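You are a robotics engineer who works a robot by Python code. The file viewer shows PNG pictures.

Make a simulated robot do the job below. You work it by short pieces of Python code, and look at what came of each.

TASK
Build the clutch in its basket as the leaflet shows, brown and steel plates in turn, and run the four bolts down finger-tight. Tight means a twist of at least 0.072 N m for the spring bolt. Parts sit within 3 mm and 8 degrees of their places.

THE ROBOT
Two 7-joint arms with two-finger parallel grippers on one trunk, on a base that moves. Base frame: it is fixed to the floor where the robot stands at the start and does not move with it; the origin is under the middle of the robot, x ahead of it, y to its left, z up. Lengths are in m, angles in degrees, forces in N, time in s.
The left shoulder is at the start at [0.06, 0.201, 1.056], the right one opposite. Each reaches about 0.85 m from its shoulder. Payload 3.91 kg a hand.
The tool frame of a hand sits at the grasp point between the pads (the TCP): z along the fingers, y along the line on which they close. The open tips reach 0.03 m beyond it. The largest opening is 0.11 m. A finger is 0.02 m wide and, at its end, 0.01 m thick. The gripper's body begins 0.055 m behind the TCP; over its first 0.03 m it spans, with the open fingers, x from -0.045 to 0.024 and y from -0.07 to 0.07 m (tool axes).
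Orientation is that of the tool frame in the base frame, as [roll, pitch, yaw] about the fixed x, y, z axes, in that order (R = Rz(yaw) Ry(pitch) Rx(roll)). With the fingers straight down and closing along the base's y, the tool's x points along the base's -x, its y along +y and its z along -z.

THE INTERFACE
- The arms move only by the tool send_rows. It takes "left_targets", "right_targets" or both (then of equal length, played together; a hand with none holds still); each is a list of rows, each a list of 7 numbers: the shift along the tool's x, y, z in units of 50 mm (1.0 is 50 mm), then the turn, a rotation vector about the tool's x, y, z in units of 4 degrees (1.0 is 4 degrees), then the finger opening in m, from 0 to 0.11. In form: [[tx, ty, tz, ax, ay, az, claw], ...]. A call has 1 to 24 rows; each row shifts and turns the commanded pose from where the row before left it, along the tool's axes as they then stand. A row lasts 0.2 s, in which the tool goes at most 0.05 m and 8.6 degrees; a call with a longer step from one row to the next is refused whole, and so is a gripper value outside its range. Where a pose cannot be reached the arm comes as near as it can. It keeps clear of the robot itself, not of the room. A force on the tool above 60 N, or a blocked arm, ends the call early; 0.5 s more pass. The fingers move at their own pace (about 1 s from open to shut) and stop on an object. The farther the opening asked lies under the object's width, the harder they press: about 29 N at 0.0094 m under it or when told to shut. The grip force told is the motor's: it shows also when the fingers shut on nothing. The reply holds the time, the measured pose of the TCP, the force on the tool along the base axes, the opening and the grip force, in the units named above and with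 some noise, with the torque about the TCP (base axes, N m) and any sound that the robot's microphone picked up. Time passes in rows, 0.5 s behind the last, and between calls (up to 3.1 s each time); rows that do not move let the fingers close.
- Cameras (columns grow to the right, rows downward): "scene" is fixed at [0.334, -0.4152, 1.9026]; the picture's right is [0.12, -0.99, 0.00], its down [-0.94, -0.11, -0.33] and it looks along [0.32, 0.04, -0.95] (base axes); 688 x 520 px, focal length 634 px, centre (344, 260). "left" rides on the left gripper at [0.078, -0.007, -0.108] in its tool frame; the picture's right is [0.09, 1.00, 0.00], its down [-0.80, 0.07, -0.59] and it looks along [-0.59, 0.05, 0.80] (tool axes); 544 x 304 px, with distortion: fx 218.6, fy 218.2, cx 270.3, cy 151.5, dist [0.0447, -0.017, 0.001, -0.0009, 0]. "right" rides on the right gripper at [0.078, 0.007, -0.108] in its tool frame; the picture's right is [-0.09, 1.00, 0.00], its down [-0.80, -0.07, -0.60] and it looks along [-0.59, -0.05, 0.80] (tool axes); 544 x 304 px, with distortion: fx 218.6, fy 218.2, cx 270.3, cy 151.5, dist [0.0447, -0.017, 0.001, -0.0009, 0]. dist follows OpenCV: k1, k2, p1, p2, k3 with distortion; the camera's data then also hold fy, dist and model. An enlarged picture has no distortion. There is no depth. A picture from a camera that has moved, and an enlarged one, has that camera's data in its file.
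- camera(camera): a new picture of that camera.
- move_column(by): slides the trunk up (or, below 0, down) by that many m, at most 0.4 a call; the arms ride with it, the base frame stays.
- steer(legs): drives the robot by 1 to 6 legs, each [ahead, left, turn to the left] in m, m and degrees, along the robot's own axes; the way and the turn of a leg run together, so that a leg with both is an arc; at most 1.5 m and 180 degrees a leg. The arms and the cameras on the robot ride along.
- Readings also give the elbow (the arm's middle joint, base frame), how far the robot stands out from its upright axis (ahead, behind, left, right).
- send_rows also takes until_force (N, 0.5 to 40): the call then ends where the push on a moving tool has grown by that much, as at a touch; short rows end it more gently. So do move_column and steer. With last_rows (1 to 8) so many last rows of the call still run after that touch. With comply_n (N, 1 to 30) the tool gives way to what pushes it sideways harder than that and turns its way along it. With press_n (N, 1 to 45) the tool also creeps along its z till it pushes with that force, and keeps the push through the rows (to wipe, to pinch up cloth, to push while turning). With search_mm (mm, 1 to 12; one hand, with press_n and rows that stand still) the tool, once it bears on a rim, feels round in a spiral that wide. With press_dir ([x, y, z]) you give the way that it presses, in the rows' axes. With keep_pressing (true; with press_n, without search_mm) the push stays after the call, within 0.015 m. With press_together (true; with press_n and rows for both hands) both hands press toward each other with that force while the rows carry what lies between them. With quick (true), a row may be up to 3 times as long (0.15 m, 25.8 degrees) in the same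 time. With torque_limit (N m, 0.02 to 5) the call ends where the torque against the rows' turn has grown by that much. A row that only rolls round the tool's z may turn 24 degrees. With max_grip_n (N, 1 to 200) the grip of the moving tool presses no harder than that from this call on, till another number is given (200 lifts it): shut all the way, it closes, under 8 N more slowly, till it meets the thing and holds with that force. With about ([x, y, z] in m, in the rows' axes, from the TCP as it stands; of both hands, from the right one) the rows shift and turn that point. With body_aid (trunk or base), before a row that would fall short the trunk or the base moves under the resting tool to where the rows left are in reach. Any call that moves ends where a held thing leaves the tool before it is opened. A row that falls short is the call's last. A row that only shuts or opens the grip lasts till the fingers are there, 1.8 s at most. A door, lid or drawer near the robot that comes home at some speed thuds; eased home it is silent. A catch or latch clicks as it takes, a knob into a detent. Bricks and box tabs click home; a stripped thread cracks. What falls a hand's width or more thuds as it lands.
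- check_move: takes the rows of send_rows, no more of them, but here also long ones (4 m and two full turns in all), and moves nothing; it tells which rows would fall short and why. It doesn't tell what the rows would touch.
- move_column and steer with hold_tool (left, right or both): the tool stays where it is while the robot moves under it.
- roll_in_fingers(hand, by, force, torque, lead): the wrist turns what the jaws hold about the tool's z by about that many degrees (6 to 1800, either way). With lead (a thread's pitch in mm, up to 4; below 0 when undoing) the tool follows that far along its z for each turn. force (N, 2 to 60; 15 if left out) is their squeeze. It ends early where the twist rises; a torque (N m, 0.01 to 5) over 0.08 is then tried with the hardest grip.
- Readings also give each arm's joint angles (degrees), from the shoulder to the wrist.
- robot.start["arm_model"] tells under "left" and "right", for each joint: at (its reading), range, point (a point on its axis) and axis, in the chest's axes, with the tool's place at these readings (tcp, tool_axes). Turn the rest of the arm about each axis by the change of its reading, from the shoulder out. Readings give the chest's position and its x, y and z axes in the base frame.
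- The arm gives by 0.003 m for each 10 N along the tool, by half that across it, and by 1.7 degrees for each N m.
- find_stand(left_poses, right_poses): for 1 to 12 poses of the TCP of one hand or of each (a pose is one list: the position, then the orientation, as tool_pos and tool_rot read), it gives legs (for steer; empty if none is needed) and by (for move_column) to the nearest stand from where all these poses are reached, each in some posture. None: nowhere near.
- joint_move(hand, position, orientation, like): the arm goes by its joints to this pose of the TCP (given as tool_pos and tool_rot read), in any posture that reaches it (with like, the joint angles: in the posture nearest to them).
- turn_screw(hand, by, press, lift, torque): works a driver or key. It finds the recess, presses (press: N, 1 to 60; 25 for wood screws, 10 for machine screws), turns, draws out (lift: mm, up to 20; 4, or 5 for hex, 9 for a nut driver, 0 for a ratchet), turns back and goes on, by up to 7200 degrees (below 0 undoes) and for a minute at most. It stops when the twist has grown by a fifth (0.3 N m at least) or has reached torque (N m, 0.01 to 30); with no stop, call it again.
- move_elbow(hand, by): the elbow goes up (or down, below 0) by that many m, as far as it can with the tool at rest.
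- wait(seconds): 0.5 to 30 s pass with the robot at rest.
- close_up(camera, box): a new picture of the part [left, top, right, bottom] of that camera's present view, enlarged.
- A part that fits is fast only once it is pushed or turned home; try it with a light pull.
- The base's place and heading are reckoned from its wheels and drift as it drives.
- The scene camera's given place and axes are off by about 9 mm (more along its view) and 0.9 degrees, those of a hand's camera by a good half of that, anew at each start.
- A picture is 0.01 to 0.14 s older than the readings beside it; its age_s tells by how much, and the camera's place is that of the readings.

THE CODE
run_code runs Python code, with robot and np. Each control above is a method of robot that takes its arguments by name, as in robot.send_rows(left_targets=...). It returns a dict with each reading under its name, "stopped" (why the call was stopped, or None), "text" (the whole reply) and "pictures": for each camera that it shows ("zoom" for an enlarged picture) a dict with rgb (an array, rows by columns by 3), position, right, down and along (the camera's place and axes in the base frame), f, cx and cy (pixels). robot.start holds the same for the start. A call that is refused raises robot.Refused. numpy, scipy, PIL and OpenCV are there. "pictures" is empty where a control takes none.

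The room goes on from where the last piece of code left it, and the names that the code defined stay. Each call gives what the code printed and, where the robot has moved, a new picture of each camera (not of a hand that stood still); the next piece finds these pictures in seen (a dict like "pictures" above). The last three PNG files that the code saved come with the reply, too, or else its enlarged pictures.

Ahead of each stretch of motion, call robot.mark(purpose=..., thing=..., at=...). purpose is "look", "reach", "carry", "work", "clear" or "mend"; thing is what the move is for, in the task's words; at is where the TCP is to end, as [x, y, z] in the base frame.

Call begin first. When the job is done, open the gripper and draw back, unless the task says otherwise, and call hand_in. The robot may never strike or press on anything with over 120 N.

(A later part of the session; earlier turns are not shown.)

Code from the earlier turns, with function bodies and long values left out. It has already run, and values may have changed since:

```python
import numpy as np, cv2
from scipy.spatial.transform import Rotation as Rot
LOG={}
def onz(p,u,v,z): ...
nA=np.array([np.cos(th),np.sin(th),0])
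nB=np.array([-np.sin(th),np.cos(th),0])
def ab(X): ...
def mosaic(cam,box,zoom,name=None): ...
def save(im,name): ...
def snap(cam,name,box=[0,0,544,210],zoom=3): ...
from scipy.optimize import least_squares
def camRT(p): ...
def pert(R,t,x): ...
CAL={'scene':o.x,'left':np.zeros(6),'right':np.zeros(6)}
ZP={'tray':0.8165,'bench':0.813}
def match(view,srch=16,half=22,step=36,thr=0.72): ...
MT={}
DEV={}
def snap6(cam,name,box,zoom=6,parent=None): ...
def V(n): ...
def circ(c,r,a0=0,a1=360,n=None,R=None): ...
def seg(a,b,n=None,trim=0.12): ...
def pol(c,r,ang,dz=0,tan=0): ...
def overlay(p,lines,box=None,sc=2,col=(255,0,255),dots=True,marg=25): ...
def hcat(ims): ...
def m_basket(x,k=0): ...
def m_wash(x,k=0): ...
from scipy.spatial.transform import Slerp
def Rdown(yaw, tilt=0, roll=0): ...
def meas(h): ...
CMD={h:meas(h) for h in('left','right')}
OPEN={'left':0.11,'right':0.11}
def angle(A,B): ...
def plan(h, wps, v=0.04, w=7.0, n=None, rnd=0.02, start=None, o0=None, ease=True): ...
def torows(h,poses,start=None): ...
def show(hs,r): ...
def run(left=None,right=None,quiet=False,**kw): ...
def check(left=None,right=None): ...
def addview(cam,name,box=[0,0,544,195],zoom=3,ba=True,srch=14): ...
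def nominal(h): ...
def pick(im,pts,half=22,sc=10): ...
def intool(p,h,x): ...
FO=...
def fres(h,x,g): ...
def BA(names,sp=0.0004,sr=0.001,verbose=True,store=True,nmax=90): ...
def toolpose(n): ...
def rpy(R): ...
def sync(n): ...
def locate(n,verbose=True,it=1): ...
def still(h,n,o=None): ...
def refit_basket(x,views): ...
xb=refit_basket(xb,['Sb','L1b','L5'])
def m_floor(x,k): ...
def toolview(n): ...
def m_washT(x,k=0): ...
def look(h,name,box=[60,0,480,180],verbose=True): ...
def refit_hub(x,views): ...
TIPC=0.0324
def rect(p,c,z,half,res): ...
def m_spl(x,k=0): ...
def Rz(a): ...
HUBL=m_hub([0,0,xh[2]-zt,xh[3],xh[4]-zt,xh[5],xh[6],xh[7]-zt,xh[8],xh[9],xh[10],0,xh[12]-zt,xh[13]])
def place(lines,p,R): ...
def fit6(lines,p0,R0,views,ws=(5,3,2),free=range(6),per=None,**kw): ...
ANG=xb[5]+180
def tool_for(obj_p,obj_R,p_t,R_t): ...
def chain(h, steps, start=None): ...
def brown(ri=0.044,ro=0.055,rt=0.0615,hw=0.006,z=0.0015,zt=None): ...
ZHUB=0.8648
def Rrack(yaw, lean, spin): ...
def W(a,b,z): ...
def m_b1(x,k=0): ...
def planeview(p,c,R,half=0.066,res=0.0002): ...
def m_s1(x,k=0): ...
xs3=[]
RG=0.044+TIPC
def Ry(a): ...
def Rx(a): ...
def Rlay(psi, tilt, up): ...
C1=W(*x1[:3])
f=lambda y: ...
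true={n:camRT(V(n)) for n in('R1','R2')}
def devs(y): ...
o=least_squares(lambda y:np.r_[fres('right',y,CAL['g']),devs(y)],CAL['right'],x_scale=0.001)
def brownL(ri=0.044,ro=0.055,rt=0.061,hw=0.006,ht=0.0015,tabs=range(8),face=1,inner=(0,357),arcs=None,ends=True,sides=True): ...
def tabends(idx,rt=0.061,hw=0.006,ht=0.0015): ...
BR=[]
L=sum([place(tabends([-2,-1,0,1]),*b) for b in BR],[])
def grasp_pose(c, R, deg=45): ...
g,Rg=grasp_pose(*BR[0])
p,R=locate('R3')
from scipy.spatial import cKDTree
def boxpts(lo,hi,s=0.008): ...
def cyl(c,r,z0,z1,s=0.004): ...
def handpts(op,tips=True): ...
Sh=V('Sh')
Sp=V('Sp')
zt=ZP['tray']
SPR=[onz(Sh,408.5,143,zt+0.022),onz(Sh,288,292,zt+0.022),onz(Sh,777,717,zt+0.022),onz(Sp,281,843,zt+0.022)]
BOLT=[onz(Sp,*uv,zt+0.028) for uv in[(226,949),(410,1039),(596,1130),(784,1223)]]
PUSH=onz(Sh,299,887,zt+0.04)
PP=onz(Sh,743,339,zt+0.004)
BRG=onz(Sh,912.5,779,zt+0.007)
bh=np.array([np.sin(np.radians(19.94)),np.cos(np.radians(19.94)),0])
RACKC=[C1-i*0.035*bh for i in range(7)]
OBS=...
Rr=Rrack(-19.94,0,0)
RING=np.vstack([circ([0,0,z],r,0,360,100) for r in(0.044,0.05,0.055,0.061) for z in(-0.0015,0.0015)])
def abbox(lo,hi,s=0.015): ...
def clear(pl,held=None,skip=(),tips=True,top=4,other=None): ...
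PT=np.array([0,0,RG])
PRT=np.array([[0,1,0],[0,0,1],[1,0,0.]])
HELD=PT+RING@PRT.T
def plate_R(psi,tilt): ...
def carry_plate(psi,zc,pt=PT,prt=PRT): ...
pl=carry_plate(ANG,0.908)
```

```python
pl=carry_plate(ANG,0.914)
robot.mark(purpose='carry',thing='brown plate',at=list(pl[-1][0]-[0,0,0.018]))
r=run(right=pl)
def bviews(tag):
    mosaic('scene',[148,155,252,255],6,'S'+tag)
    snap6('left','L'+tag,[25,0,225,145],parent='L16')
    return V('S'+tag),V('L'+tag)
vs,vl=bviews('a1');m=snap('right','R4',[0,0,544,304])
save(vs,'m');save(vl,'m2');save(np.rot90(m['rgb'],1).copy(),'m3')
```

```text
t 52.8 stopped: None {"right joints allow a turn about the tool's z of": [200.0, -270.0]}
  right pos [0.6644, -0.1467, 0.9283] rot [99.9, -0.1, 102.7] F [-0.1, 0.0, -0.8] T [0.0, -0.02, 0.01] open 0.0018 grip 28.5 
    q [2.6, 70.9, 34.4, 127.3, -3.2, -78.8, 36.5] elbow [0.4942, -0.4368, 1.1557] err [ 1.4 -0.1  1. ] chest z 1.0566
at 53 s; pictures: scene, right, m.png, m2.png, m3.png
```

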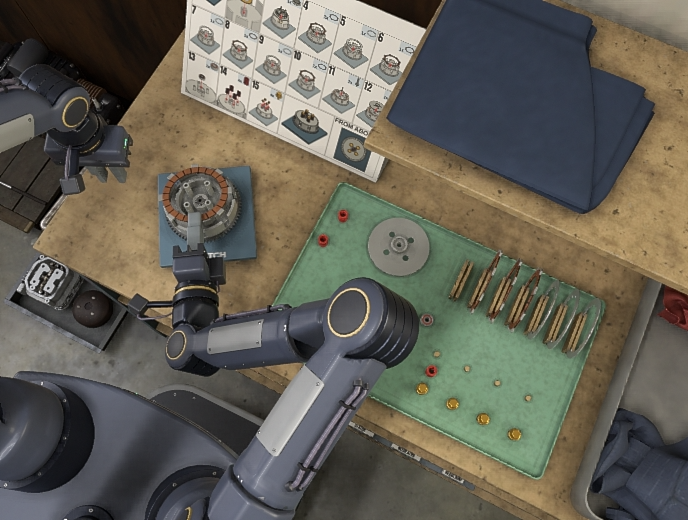

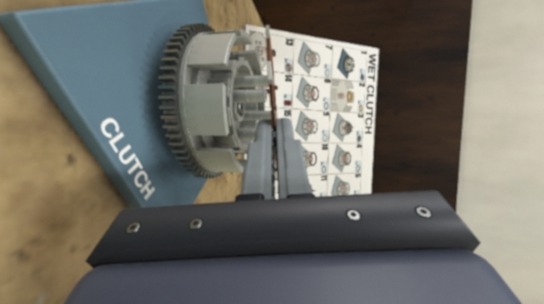

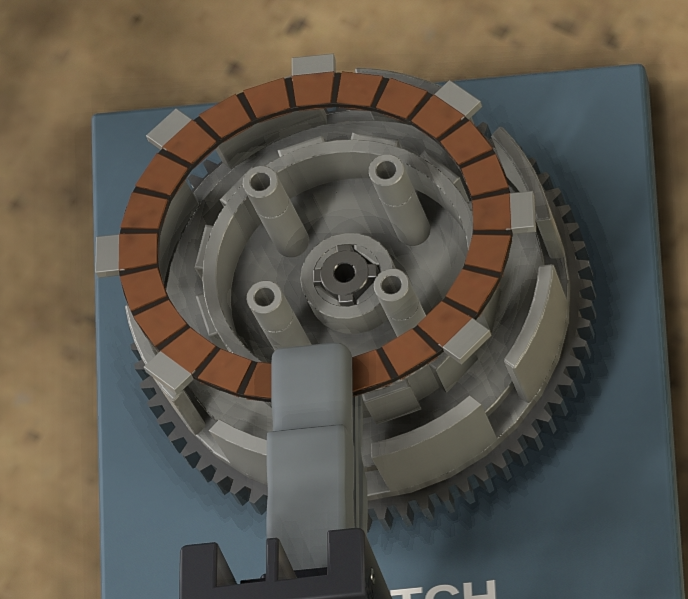

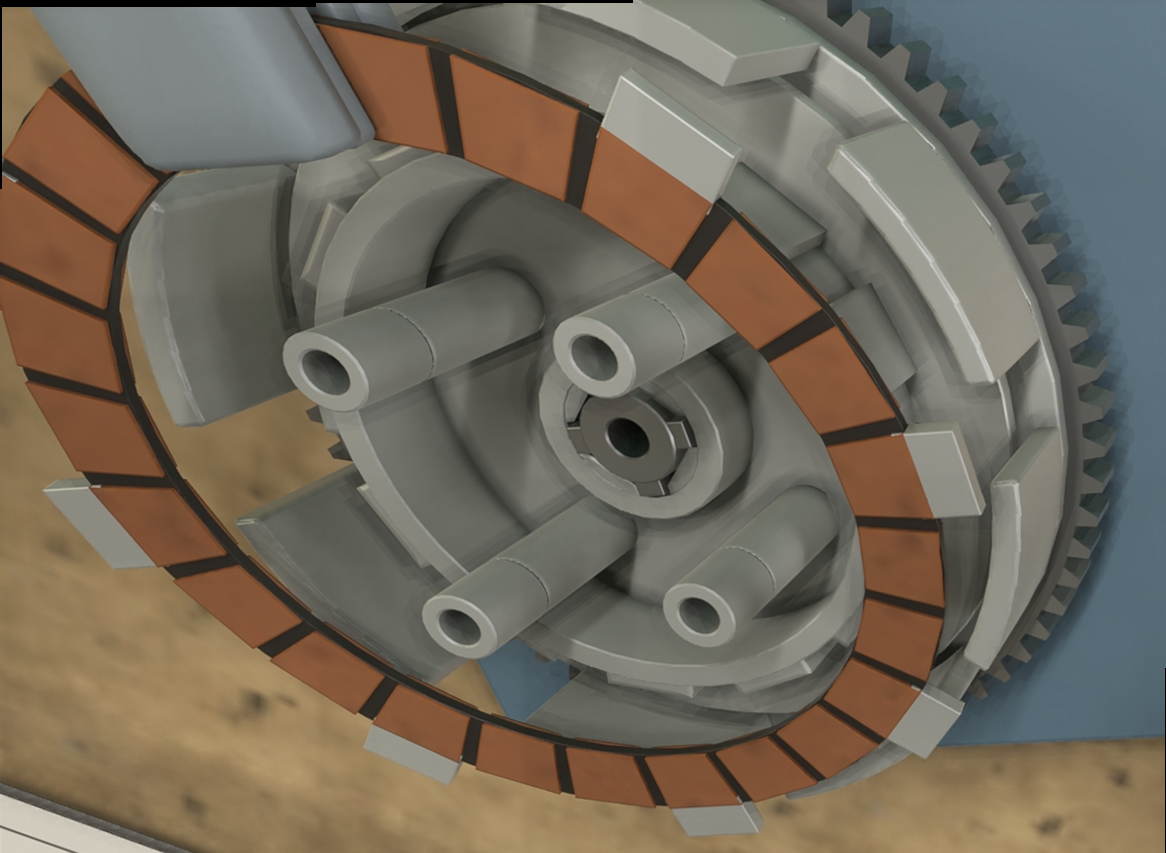

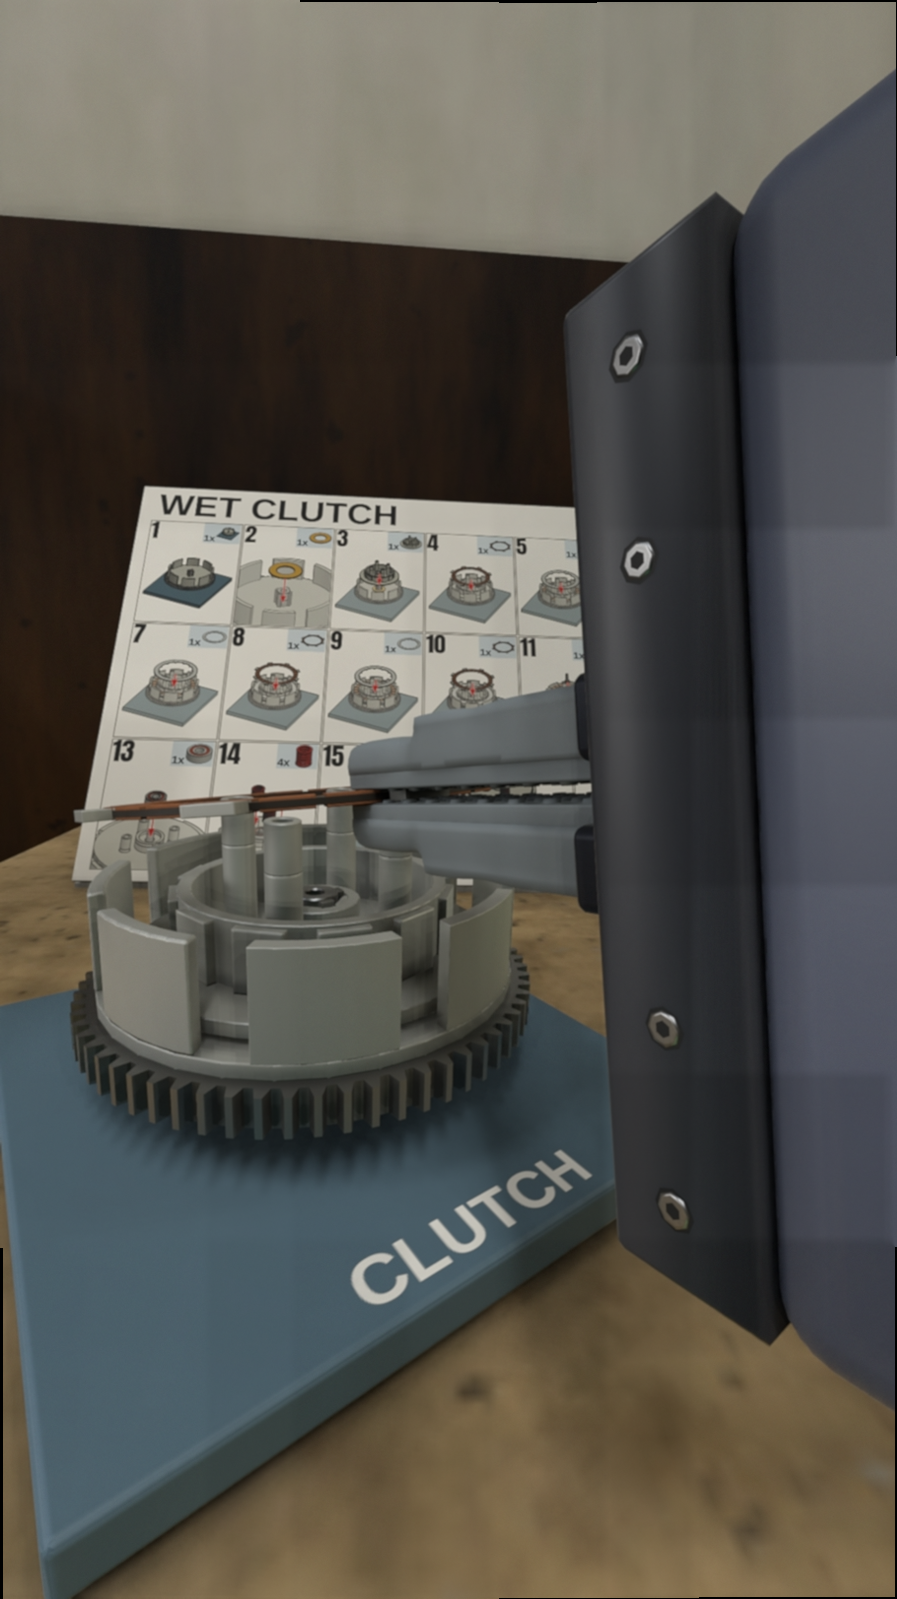

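```python
def bviews(tag,reloc=True):
    mosaic('scene',[148,155,252,255],6,'S'+tag)
    look('left','LP'+tag,box=[0,0,480,150],verbose=False)
    snap6('left','L'+tag,[25,0,225,145],parent='LP'+tag)
    return V('S'+tag),V('L'+tag)
vs,vl=bviews('a1');print((toolpose('LPa1')[0]-toolpose('L16')[0])*1e3)
BRL=brownL(tabs=[-3,-2,-1,0,1,2,3],inner=(-160,160),arcs=[-3,-2,-1,0,1,2],ro=0.0552)
def rel(c,R,psi):
    d=Rz(psi).T@(c-[xb[0],xb[1],xb[2]]);e=Rot.from_matrix(Rz(psi).T@R).as_euler('xyz',degrees=True)
    return 'far %.2f left %.2f over rim %.2f mm; roll %.2f dip %.2f spin %.2f'%(*(d*1e3),*e)
p,R=CMD['right'];c,Rc=fit6(BRL,p+R@PT,R@PRT,[vs,vl],ws=(10,6,4,2,1.5));print(rel(c,Rc,ANG))
HUBT=HUBL[1:]
hc,hR=fit6(HUBT,np.array([xb[0],xb[1],ZHUB]),Rz(ANG+45),[vs,V('L16')],ws=(3,2,1.5));print('hub',rel(hc,hR,ANG+45))
save(hcat([overlay(vs,place(BRL,c,Rc)+place(HUBT,hc,hR),sc=1.7),overlay(vl,place(BRL,c,Rc)+place(HUBT,hc,hR)+m_basket(xb),sc=0.9)]),'m')
```

```text
[ 0.2227  0.5431 -0.1405]
fit: n 772, med 0.45 px, inliers 0.77
far -1.55 left 1.69 over rim 22.95 mm; roll 0.09 dip 9.95 spin 0.82
fit: n 715, med 0.24 px, inliers 0.94
hub far -0.35 left -0.15 over rim -25.42 mm; roll 0.06 dip 0.02 spin 0.09
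at 53 s; pictures: m.png
```

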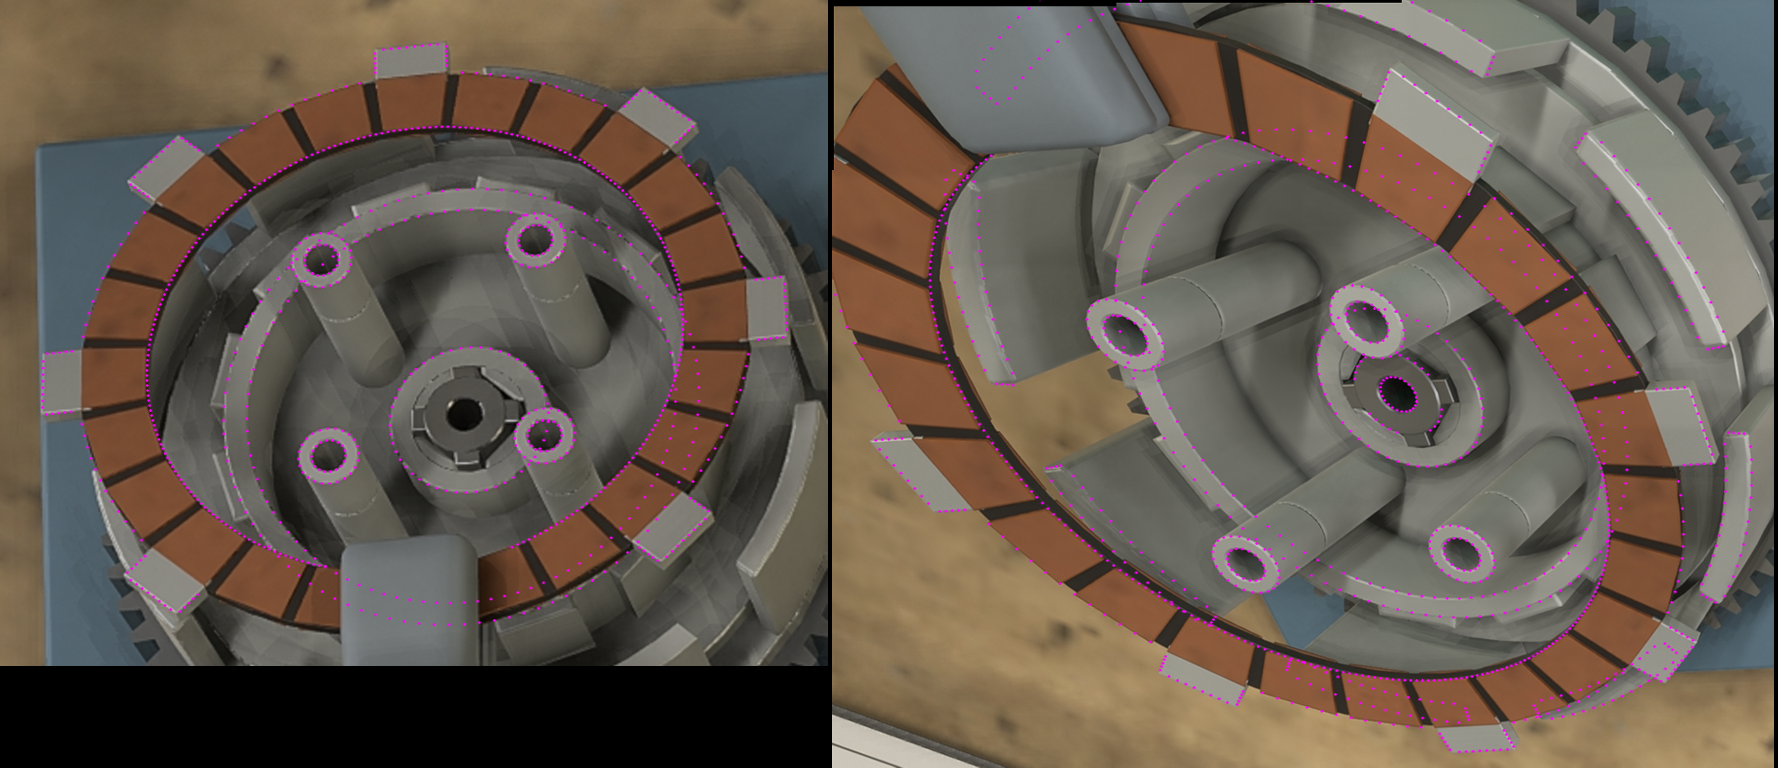

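```python
TABS=brownL(tabs=[-3,-2,-1,0,1,2,3],inner=None,arcs=[])
def fit_brown(c,Rc,views,ws=(10,6,4,2)):
    c,Rc=fit6(BRL,c,Rc,views,ws=ws,verbose=False);return fit6(TABS,c,Rc,views,ws=(3,2,1.5))
c,Rc=fit_brown(c,Rc,[vs,vl],ws=(3,));print(rel(c,Rc,ANG))
def inhand(h,c,Rc):
    p,R=CMD[h];return R.T@(c-p),R.T@Rc
def ptarget(psi,far,left,over,dip=10,spin=0):
    return np.array([xb[0],xb[1],xb[2]])+Rz(psi)@np.array([far,left,over])/1e3,Rz(psi)@Rz(spin)@Ry(dip)
pt,prt=inhand('right',c,Rc)
tp,tR=tool_for(*ptarget(ANG,0.5,0,13.5),pt,prt)
r=run(right=plan('right',[(tp+[0,0,0.004],tR,None),(tp,tR,None)],v=0.005))
vs,vl=bviews('a2');p,R=CMD['right'];c,Rc=fit_brown(p+R@pt,R@prt,[vs,vl],ws=(6,4));print(rel(c,Rc,ANG))
save(hcat([overlay(vs,place(TABS,c,Rc),sc=1.7),overlay(vl,place(TABS,c,Rc),sc=0.9)]),'m')
```

```text
fit: n 231, med 0.28 px, inliers 0.88
far -1.61 left 1.82 over rim 23.27 mm; roll -0.02 dip 10.05 spin 0.80
t 54.2 stopped: None {"right joints allow a turn about the tool's z of": [200.0, -260.0]}
  right pos [0.667, -0.1467, 0.92] rot [100.2, 0.0, 101.8] F [-0.7, 0.2, 0.0] T [0.0, 0.03, 0.02] open 0.0018 grip 29.3 
    q [2.4, 72.6, 33.7, 126.4, -3.5, -80.0, 36.6] elbow [0.4967, -0.4345, 1.1483] err [1.8 0.2 2.6] chest z 1.0566
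fit: n 237, med 0.41 px, inliers 0.89
far 0.02 left -0.94 over rim 13.37 mm; roll 0.00 dip 10.17 spin -0.23
at 54 s; pictures: scene, right, m.png
```

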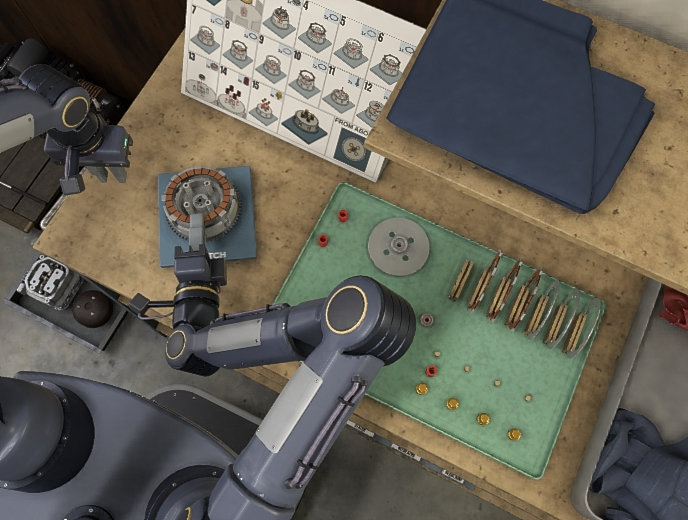

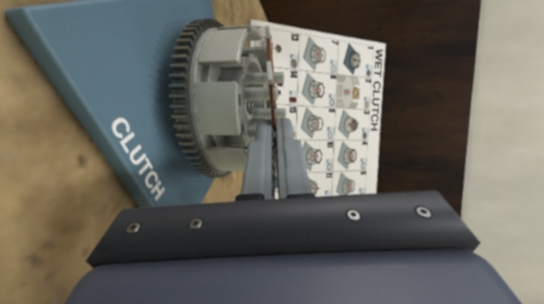

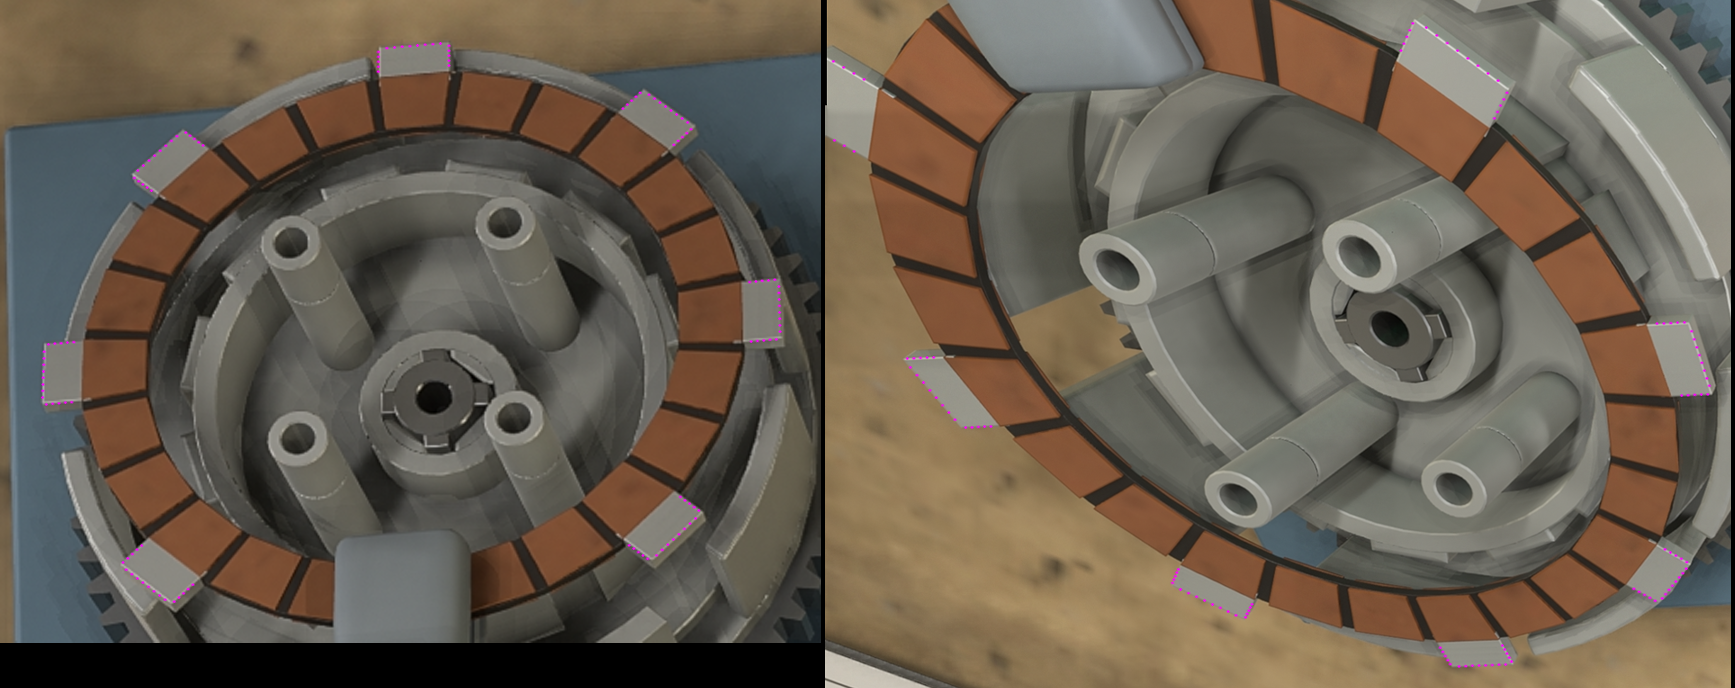

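```python
def lower(psi,c,Rc,far,left,over,spin=0,gain=0.75,n=4,dip=10,lead=0.0005):
    global pt,prt
    pt,prt=inhand('right',c,Rc);d=Rz(psi).T@(c-[xb[0],xb[1],xb[2]])*1e3;e=Rot.from_matrix(Rz(psi).T@Rc).as_euler('xyz',degrees=True)
    f_,l_,s_=d[0]+gain*(far-d[0]),d[1]+gain*(left-d[1]),e[2]+gain*(spin-e[2])
    a=tool_for(*ptarget(psi,f_,l_,d[2]-lead*1e3,dip,s_),pt,prt);b=tool_for(*ptarget(psi,f_,l_,over,dip,s_),pt,prt)
    return run(right=chain('right',[(*a,None,1),(*b,None,n)]))
r=lower(ANG,c,Rc,0.5,0,4.8)
vs,vl=bviews('a3');p,R=CMD['right'];c,Rc=fit_brown(p+R@pt,R@prt,[vs,vl],ws=(8,6,4));print(rel(c,Rc,ANG))
save(hcat([overlay(vs,place(TABS,c,Rc),sc=1.7),overlay(vl,place(TABS,c,Rc),sc=0.9)]),'m')
z=mosaic('right',[215,15,315,200],5,'R5');save(np.rot90(z['rgb'],1).copy(),'m2')
```

```text
t 55.5 stopped: None {"right joints allow a turn about the tool's z of": [190.0, -260.0]}
  right pos [0.6661, -0.1459, 0.9104] rot [99.7, 0.1, 101.8] F [-0.3, 0.3, -0.4] T [0.02, 0.01, 0.0] open 0.0018 grip 29.3 
    q [2.4, 74.2, 32.6, 125.6, -5.2, -80.8, 36.9] elbow [0.4977, -0.4333, 1.1383] err [0.7 0.5 1.8] chest z 1.0566
fit: n 248, med 0.35 px, inliers 0.83
far 0.87 left -0.06 over rim 5.61 mm; roll -0.02 dip 9.68 spin -0.19
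at 56 s; pictures: scene, right, m.png, m2.png
```

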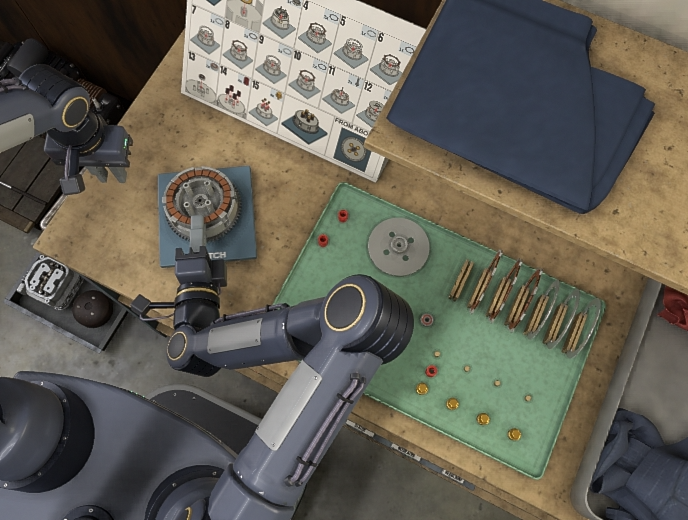

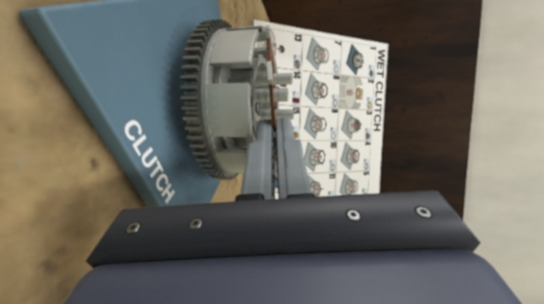

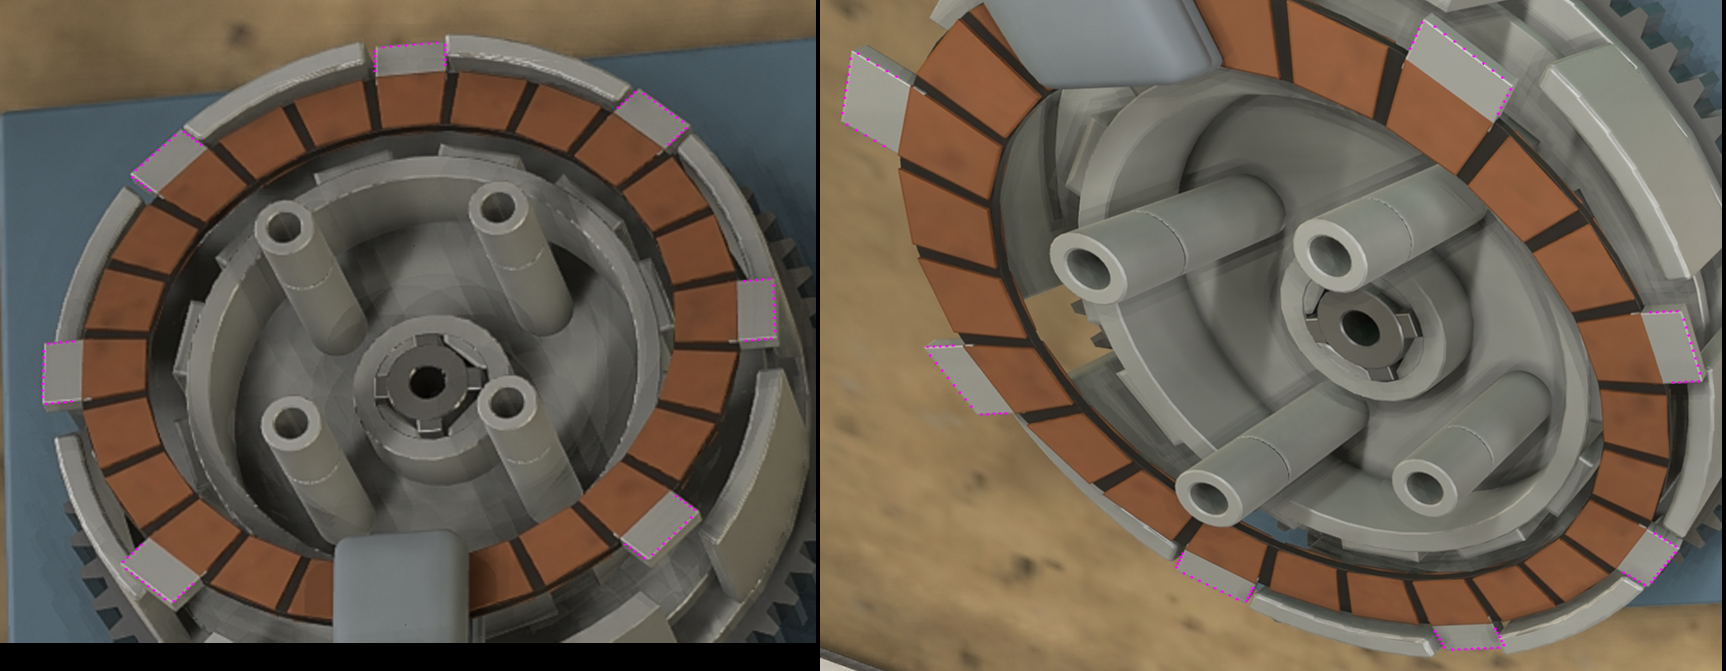

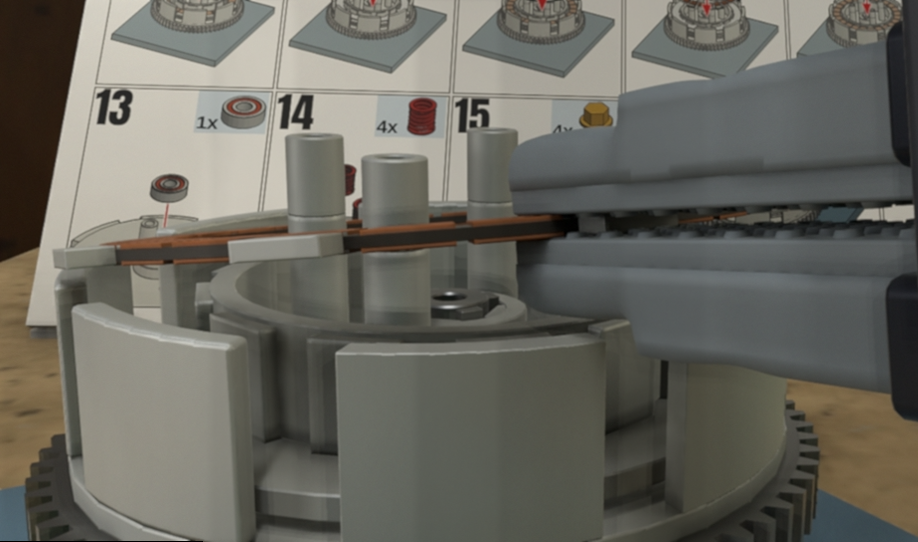

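```python
p,R=CMD['right'];q=p-R[:,2]*0.0004
robot.mark(purpose='clear',thing='brown plate',at=list(p-R[:,2]*0.03))
r=run(right=[(q,R,0.0065)]*2)
vs,vl=bviews('a4');c,Rc=fit_brown(c-[0,0,0.003],Rc@Ry(1),[vs,vl],ws=(14,10,6,4));print(rel(c,Rc,ANG))
save(hcat([overlay(vs,place(TABS,c,Rc),sc=1.7),overlay(vl,place(TABS,c,Rc),sc=0.9)]),'m')
z=mosaic('right',[215,15,315,200],5,'R5');save(np.rot90(z['rgb'],1).copy(),'m2')
```

```text
t 56.5 stopped: None {"right joints allow a turn about the tool's z of": [190.0, -260.0]}
  right pos [0.6661, -0.1461, 0.9102] rot [99.9, 0.1, 101.8] F [0.2, -0.4, -1.6] T [0.0, 0.07, 0.01] open 0.0063 grip 0.9 
    q [2.4, 74.1, 32.6, 125.6, -5.0, -80.7, 36.9] elbow [0.4977, -0.4333, 1.1383] err [1.  0.3 1.5] chest z 1.0566
fit: n 124, med 0.44 px, inliers 0.72
far 1.18 left 0.00 over rim -0.74 mm; roll -1.88 dip 13.35 spin 0.09
at 57 s; pictures: scene, right, m.png, m2.png
```

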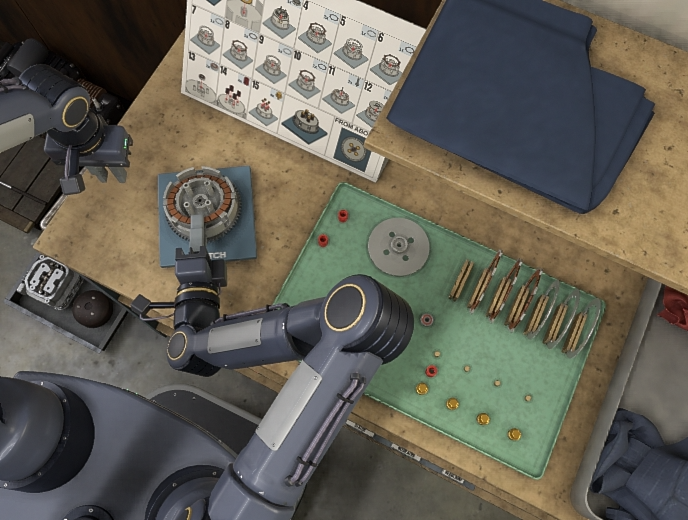

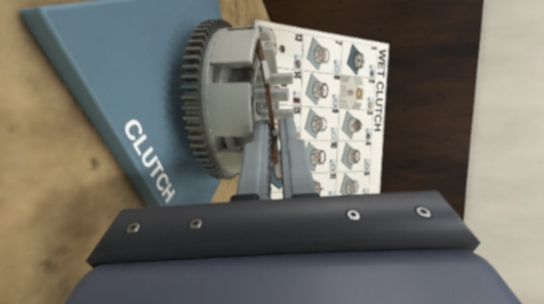

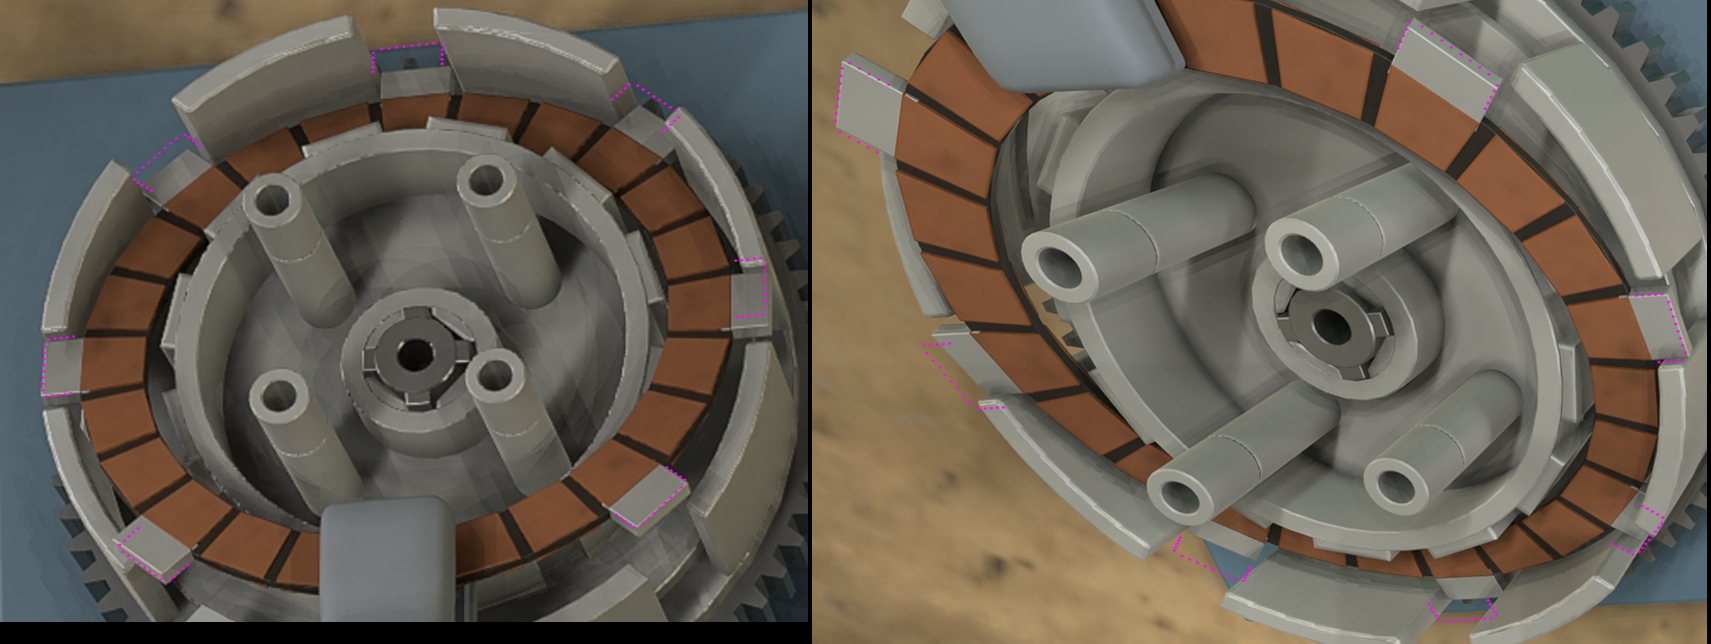

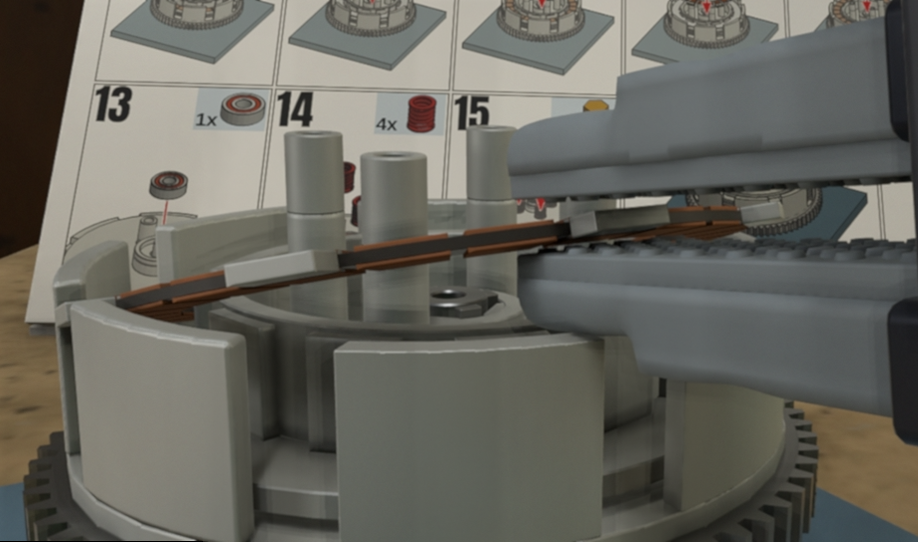

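```python
p,R=CMD['right']
r=run(right=chain('right',[(p-R[:,2]*0.004,R,0.007,1),(p-R[:,2]*0.022,R,0.008,3),(p-R[:,2]*0.032,R,0.01,1)]))
vs,vl=bviews('a5')
save(hcat([cv2.resize(vs['rgb'],None,fx=1.4,fy=1.4),vl['rgb']]),'m')
z=mosaic('right',[190,15,290,200],5,'R5');save(np.rot90(z['rgb'],1).copy(),'m2')
```

```text
t 57.9 stopped: None {"right joints allow a turn about the tool's z of": [190.0, -260.0]}
  right pos [0.6355, -0.1533, 0.9164] rot [99.9, 0.1, 101.8] F [0.4, -0.8, 0.5] T [-0.01, 0.01, 0.03] open 0.0085 grip 0.0 
    q [3.2, 73.5, 32.3, 131.7, -5.5, -85.8, 36.6] elbow [0.4984, -0.4358, 1.1394] err [ 1.3 -0.3  2.3] chest z 1.0566
at 58 s; pictures: scene, right, m2.png
```

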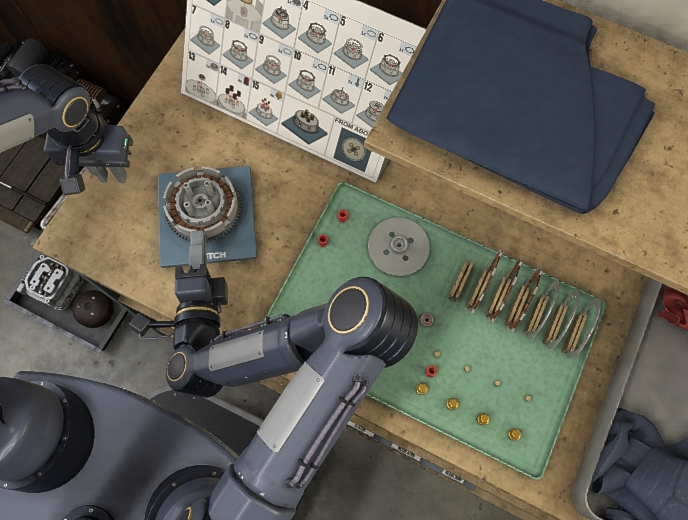

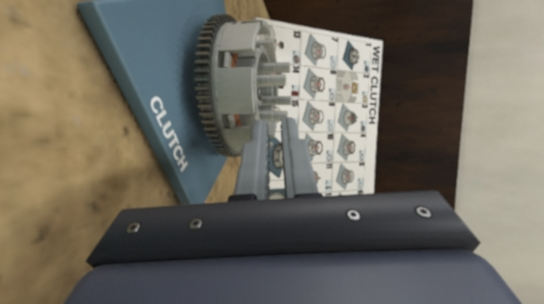

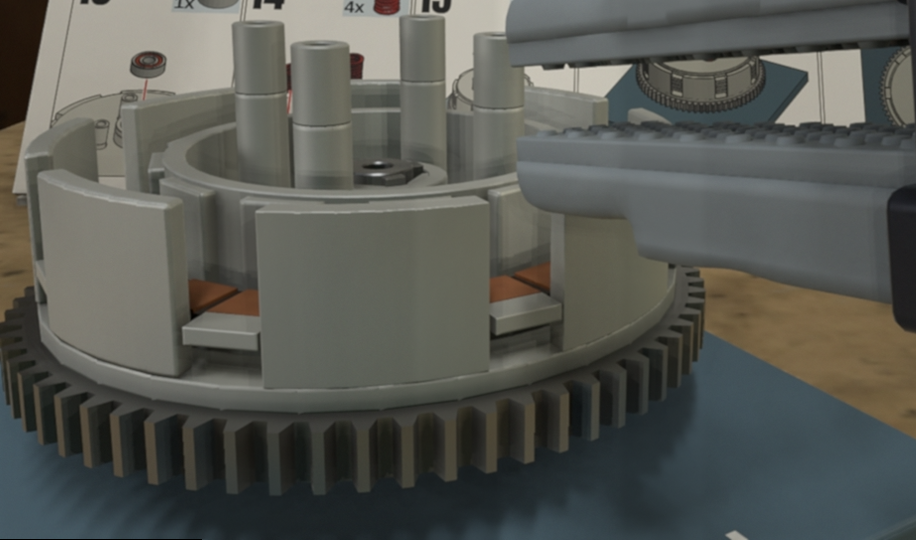

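```python
def seated(tag,vs,vl,over):
    per=[brownL(tabs=[-3,-2,-1,0,1,3],inner=None,arcs=[],sides=False)+[circ([0,0,0.0015],0.044,100,260)],brownL(tabs=[-2,-1],inner=None,arcs=[],sides=False)+[circ([0,0,0.0015],0.044,40,170)]]
    c,Rc=fit6(None,*ptarget(ANG,0,0,over,0),[vs,vl],ws=(6,4,2),per=per);print(tag,rel(c,Rc,ANG))
    return hcat([overlay(vs,place(BRL,c,Rc),sc=1.5),overlay(vl,place(BRL,c,Rc),sc=0.9)])
save(seated('B1',vs,vl,-20.4),'m')
def steelL(ri=0.044,ro=0.055,rt=0.041,hw=0.0025,ht=0.0008,teeth=range(12),off=0,outer=(0,357),face=1,gaps=None):
    L=[];c=[0,0,face*ht]
    if outer: L.append(circ(c,ro,*outer))
    for i in (teeth if gaps is None else gaps): L.append(circ(c,ri,off+30*i+6,off+30*i+24,8))
    for i in teeth:
        a=off+30*i;L.append(seg(pol(c,rt,a,tan=-hw),pol(c,rt,a,tan=hw),5,0.2));L+=[seg(pol(c,rt,a,tan=s*hw),pol(c,ri,a,tan=s*hw),3,0.25) for s in(1,-1)]
    return L
SL=[];ims=[]
for j,x in enumerate(xs3[::-1]):
    c=W(x[0],x[1]-(0.0008 if j==2 else 0),x[2]);R=Rrack(-19.94,0,0)
    per=[steelL(teeth=[-2,-1,0,1,2],outer=(-100,95)),steelL(teeth=[-3,-2] ,outer=(-110,-35),gaps=[-4,-3,-2])]
    c,R=fit6(None,c,R,[V('Sp'),V('R2p')],ws=(4,3,2,1.5),per=per);SL.append((c,R))
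    print(ab(c)*1e3,np.degrees(Rot.from_matrix(Rrack(-19.94,0,0).T@R).as_rotvec()))
L=sum([place(steelL(teeth=[-3,-2,-1,0,1,2],outer=(-110,95)),*b) for b in SL],[])
save(hcat([overlay(V('Sp'),L,sc=1.7),overlay(V('R2p'),L,sc=1.2)]),'m2')
```

```text
fit: n 280, med 0.34 px, inliers 0.86
B1 far -0.56 left -0.29 over rim -20.33 mm; roll -0.14 dip -0.32 spin -0.48
fit: n 361, med 0.22 px, inliers 0.90
[ 815.7232 -489.5472  876.1884] [-0.0081  0.0226  0.5103]
fit: n 353, med 0.20 px, inliers 0.88
[ 815.4112 -524.6747  876.2474] [ 0.0502 -0.1161  0.0832]
fit: n 353, med 0.23 px, inliers 0.93
[ 814.8676 -559.7591  876.1018] [-0.0495 -0.0623  0.4105]
at 58 s; pictures: m.png, m2.png
```

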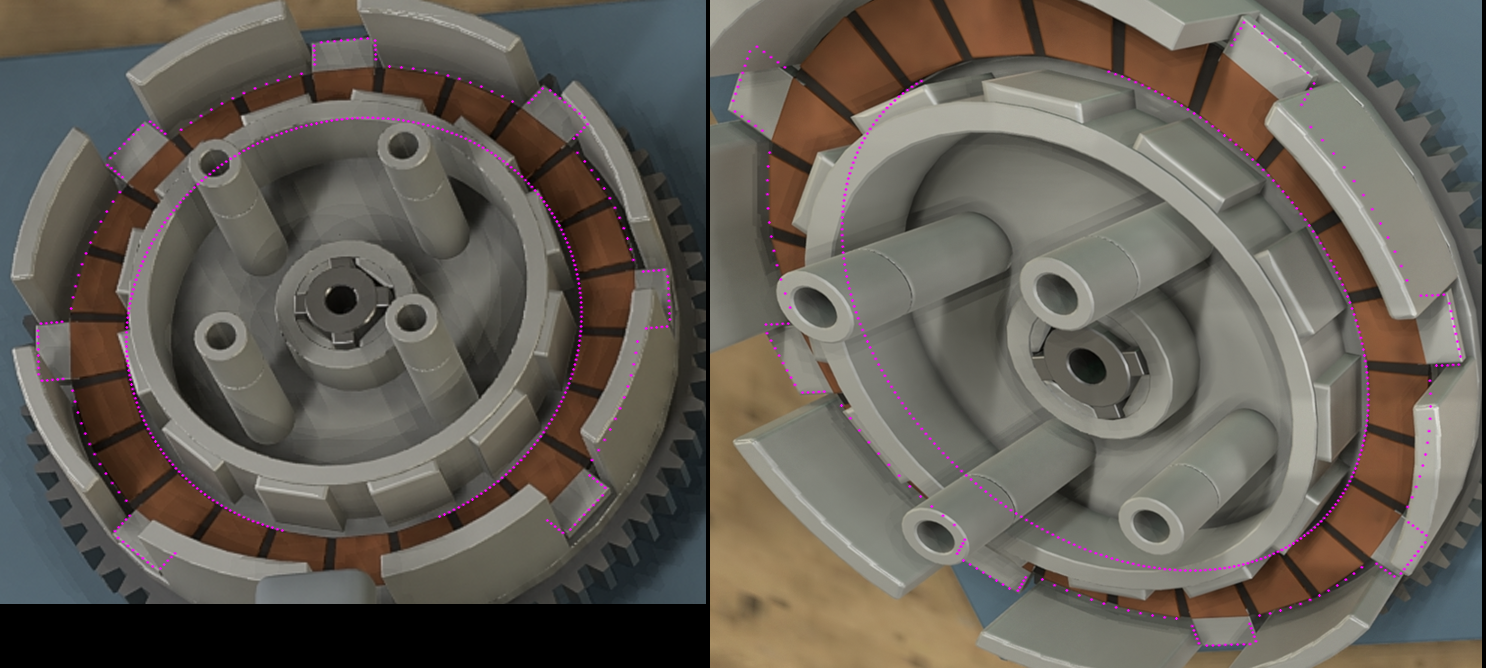

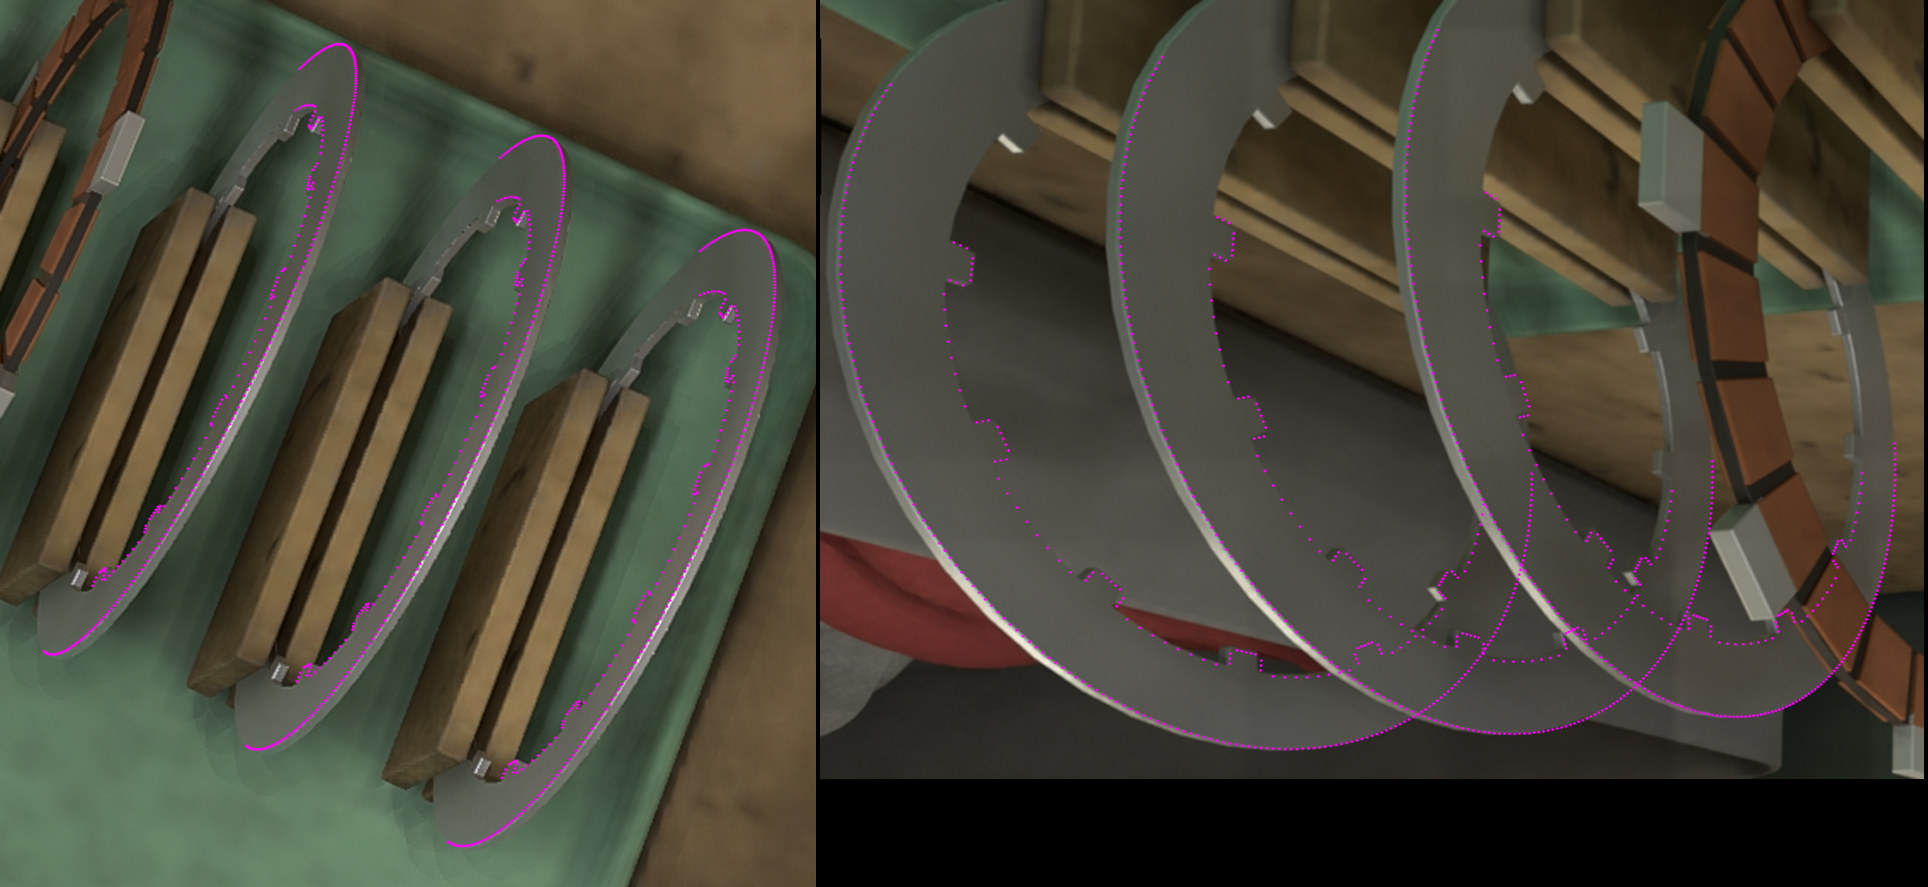

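```python
def to_rack(c,Rc,key):
    g,Rg=grasp_pose(c,Rc);p,R=CMD['right'];mid=Slerp([0,1],Rot.from_matrix([R,Rg]));pre=g-Rg[:,2]*0.065
    pl=plan('right',[(p+(pre-p)*0.14+[0,0,0.025],mid(0.1).as_matrix(),0.014),(pre+0.045*bh+[0,0,0.01],Rg,None),(pre+Rg[:,2]*0.02,None,None),(g-Rg[:,2]*0.022,None,None)],v=0.042,w=7.8,rnd=0.025)
    clear(pl,skip=(key,),top=5,other='left');return pl,g
pl,g=to_rack(*SL[0],'plate4');check(right=pl)
robot.mark(purpose='reach',thing='steel plate',at=list(g))
r=run(right=pl)
snap('right','R6',[60,0,480,160]);MT['R6']=match(V('R6'),srch=10,thr=0.75);p,R=locate('R6')
print('plate centre in tool',R.T@(SL[0][0]-p)*1e3,'cmd err',(p-CMD['right'][0])*1e3);save(LOG['R6'],'m')
```

```text
clearance: [(('hand', 'plate3'), 16, 16), (('hand', 'plate5'), 20, 16), (('hand', 'basket'), 21, 0), (('hand', 'bench'), 40, 0), (('hand', 'plate2'), 49, 14)]
right 17 rows: every row is in reach
t 62.0 stopped: None {"right joints allow a turn about the tool's z of": [90.0, -290.0]}
  right pos [0.5487, -0.706, 0.9461] rot [179.8, 44.3, 159.9] F [0.2, 0.4, -0.1] T [0.02, 0.06, 0.02] open 0.0143 grip 0.1 
    q [47.3, 25.8, 11.2, 97.9, -138.0, -14.0, 96.3] elbow [0.2327, -0.5117, 1.3063] err [ 1.6 -1.1 -0.3] chest z 1.0554
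R6 n 2 dev [-0.1   0.43 -0.67  1.02  0.21 -0.02] sd [0.6  0.51 0.43 1.34 1.49 1.49] tool [ 549.71 -705.84  945.08] [179.67  44.27 159.69]
plate centre in tool [ 0.7148 -0.173  95.5258] cmd err [ 2.6372 -0.8899 -1.3001]
at 62 s; pictures: scene, right, m.png
```

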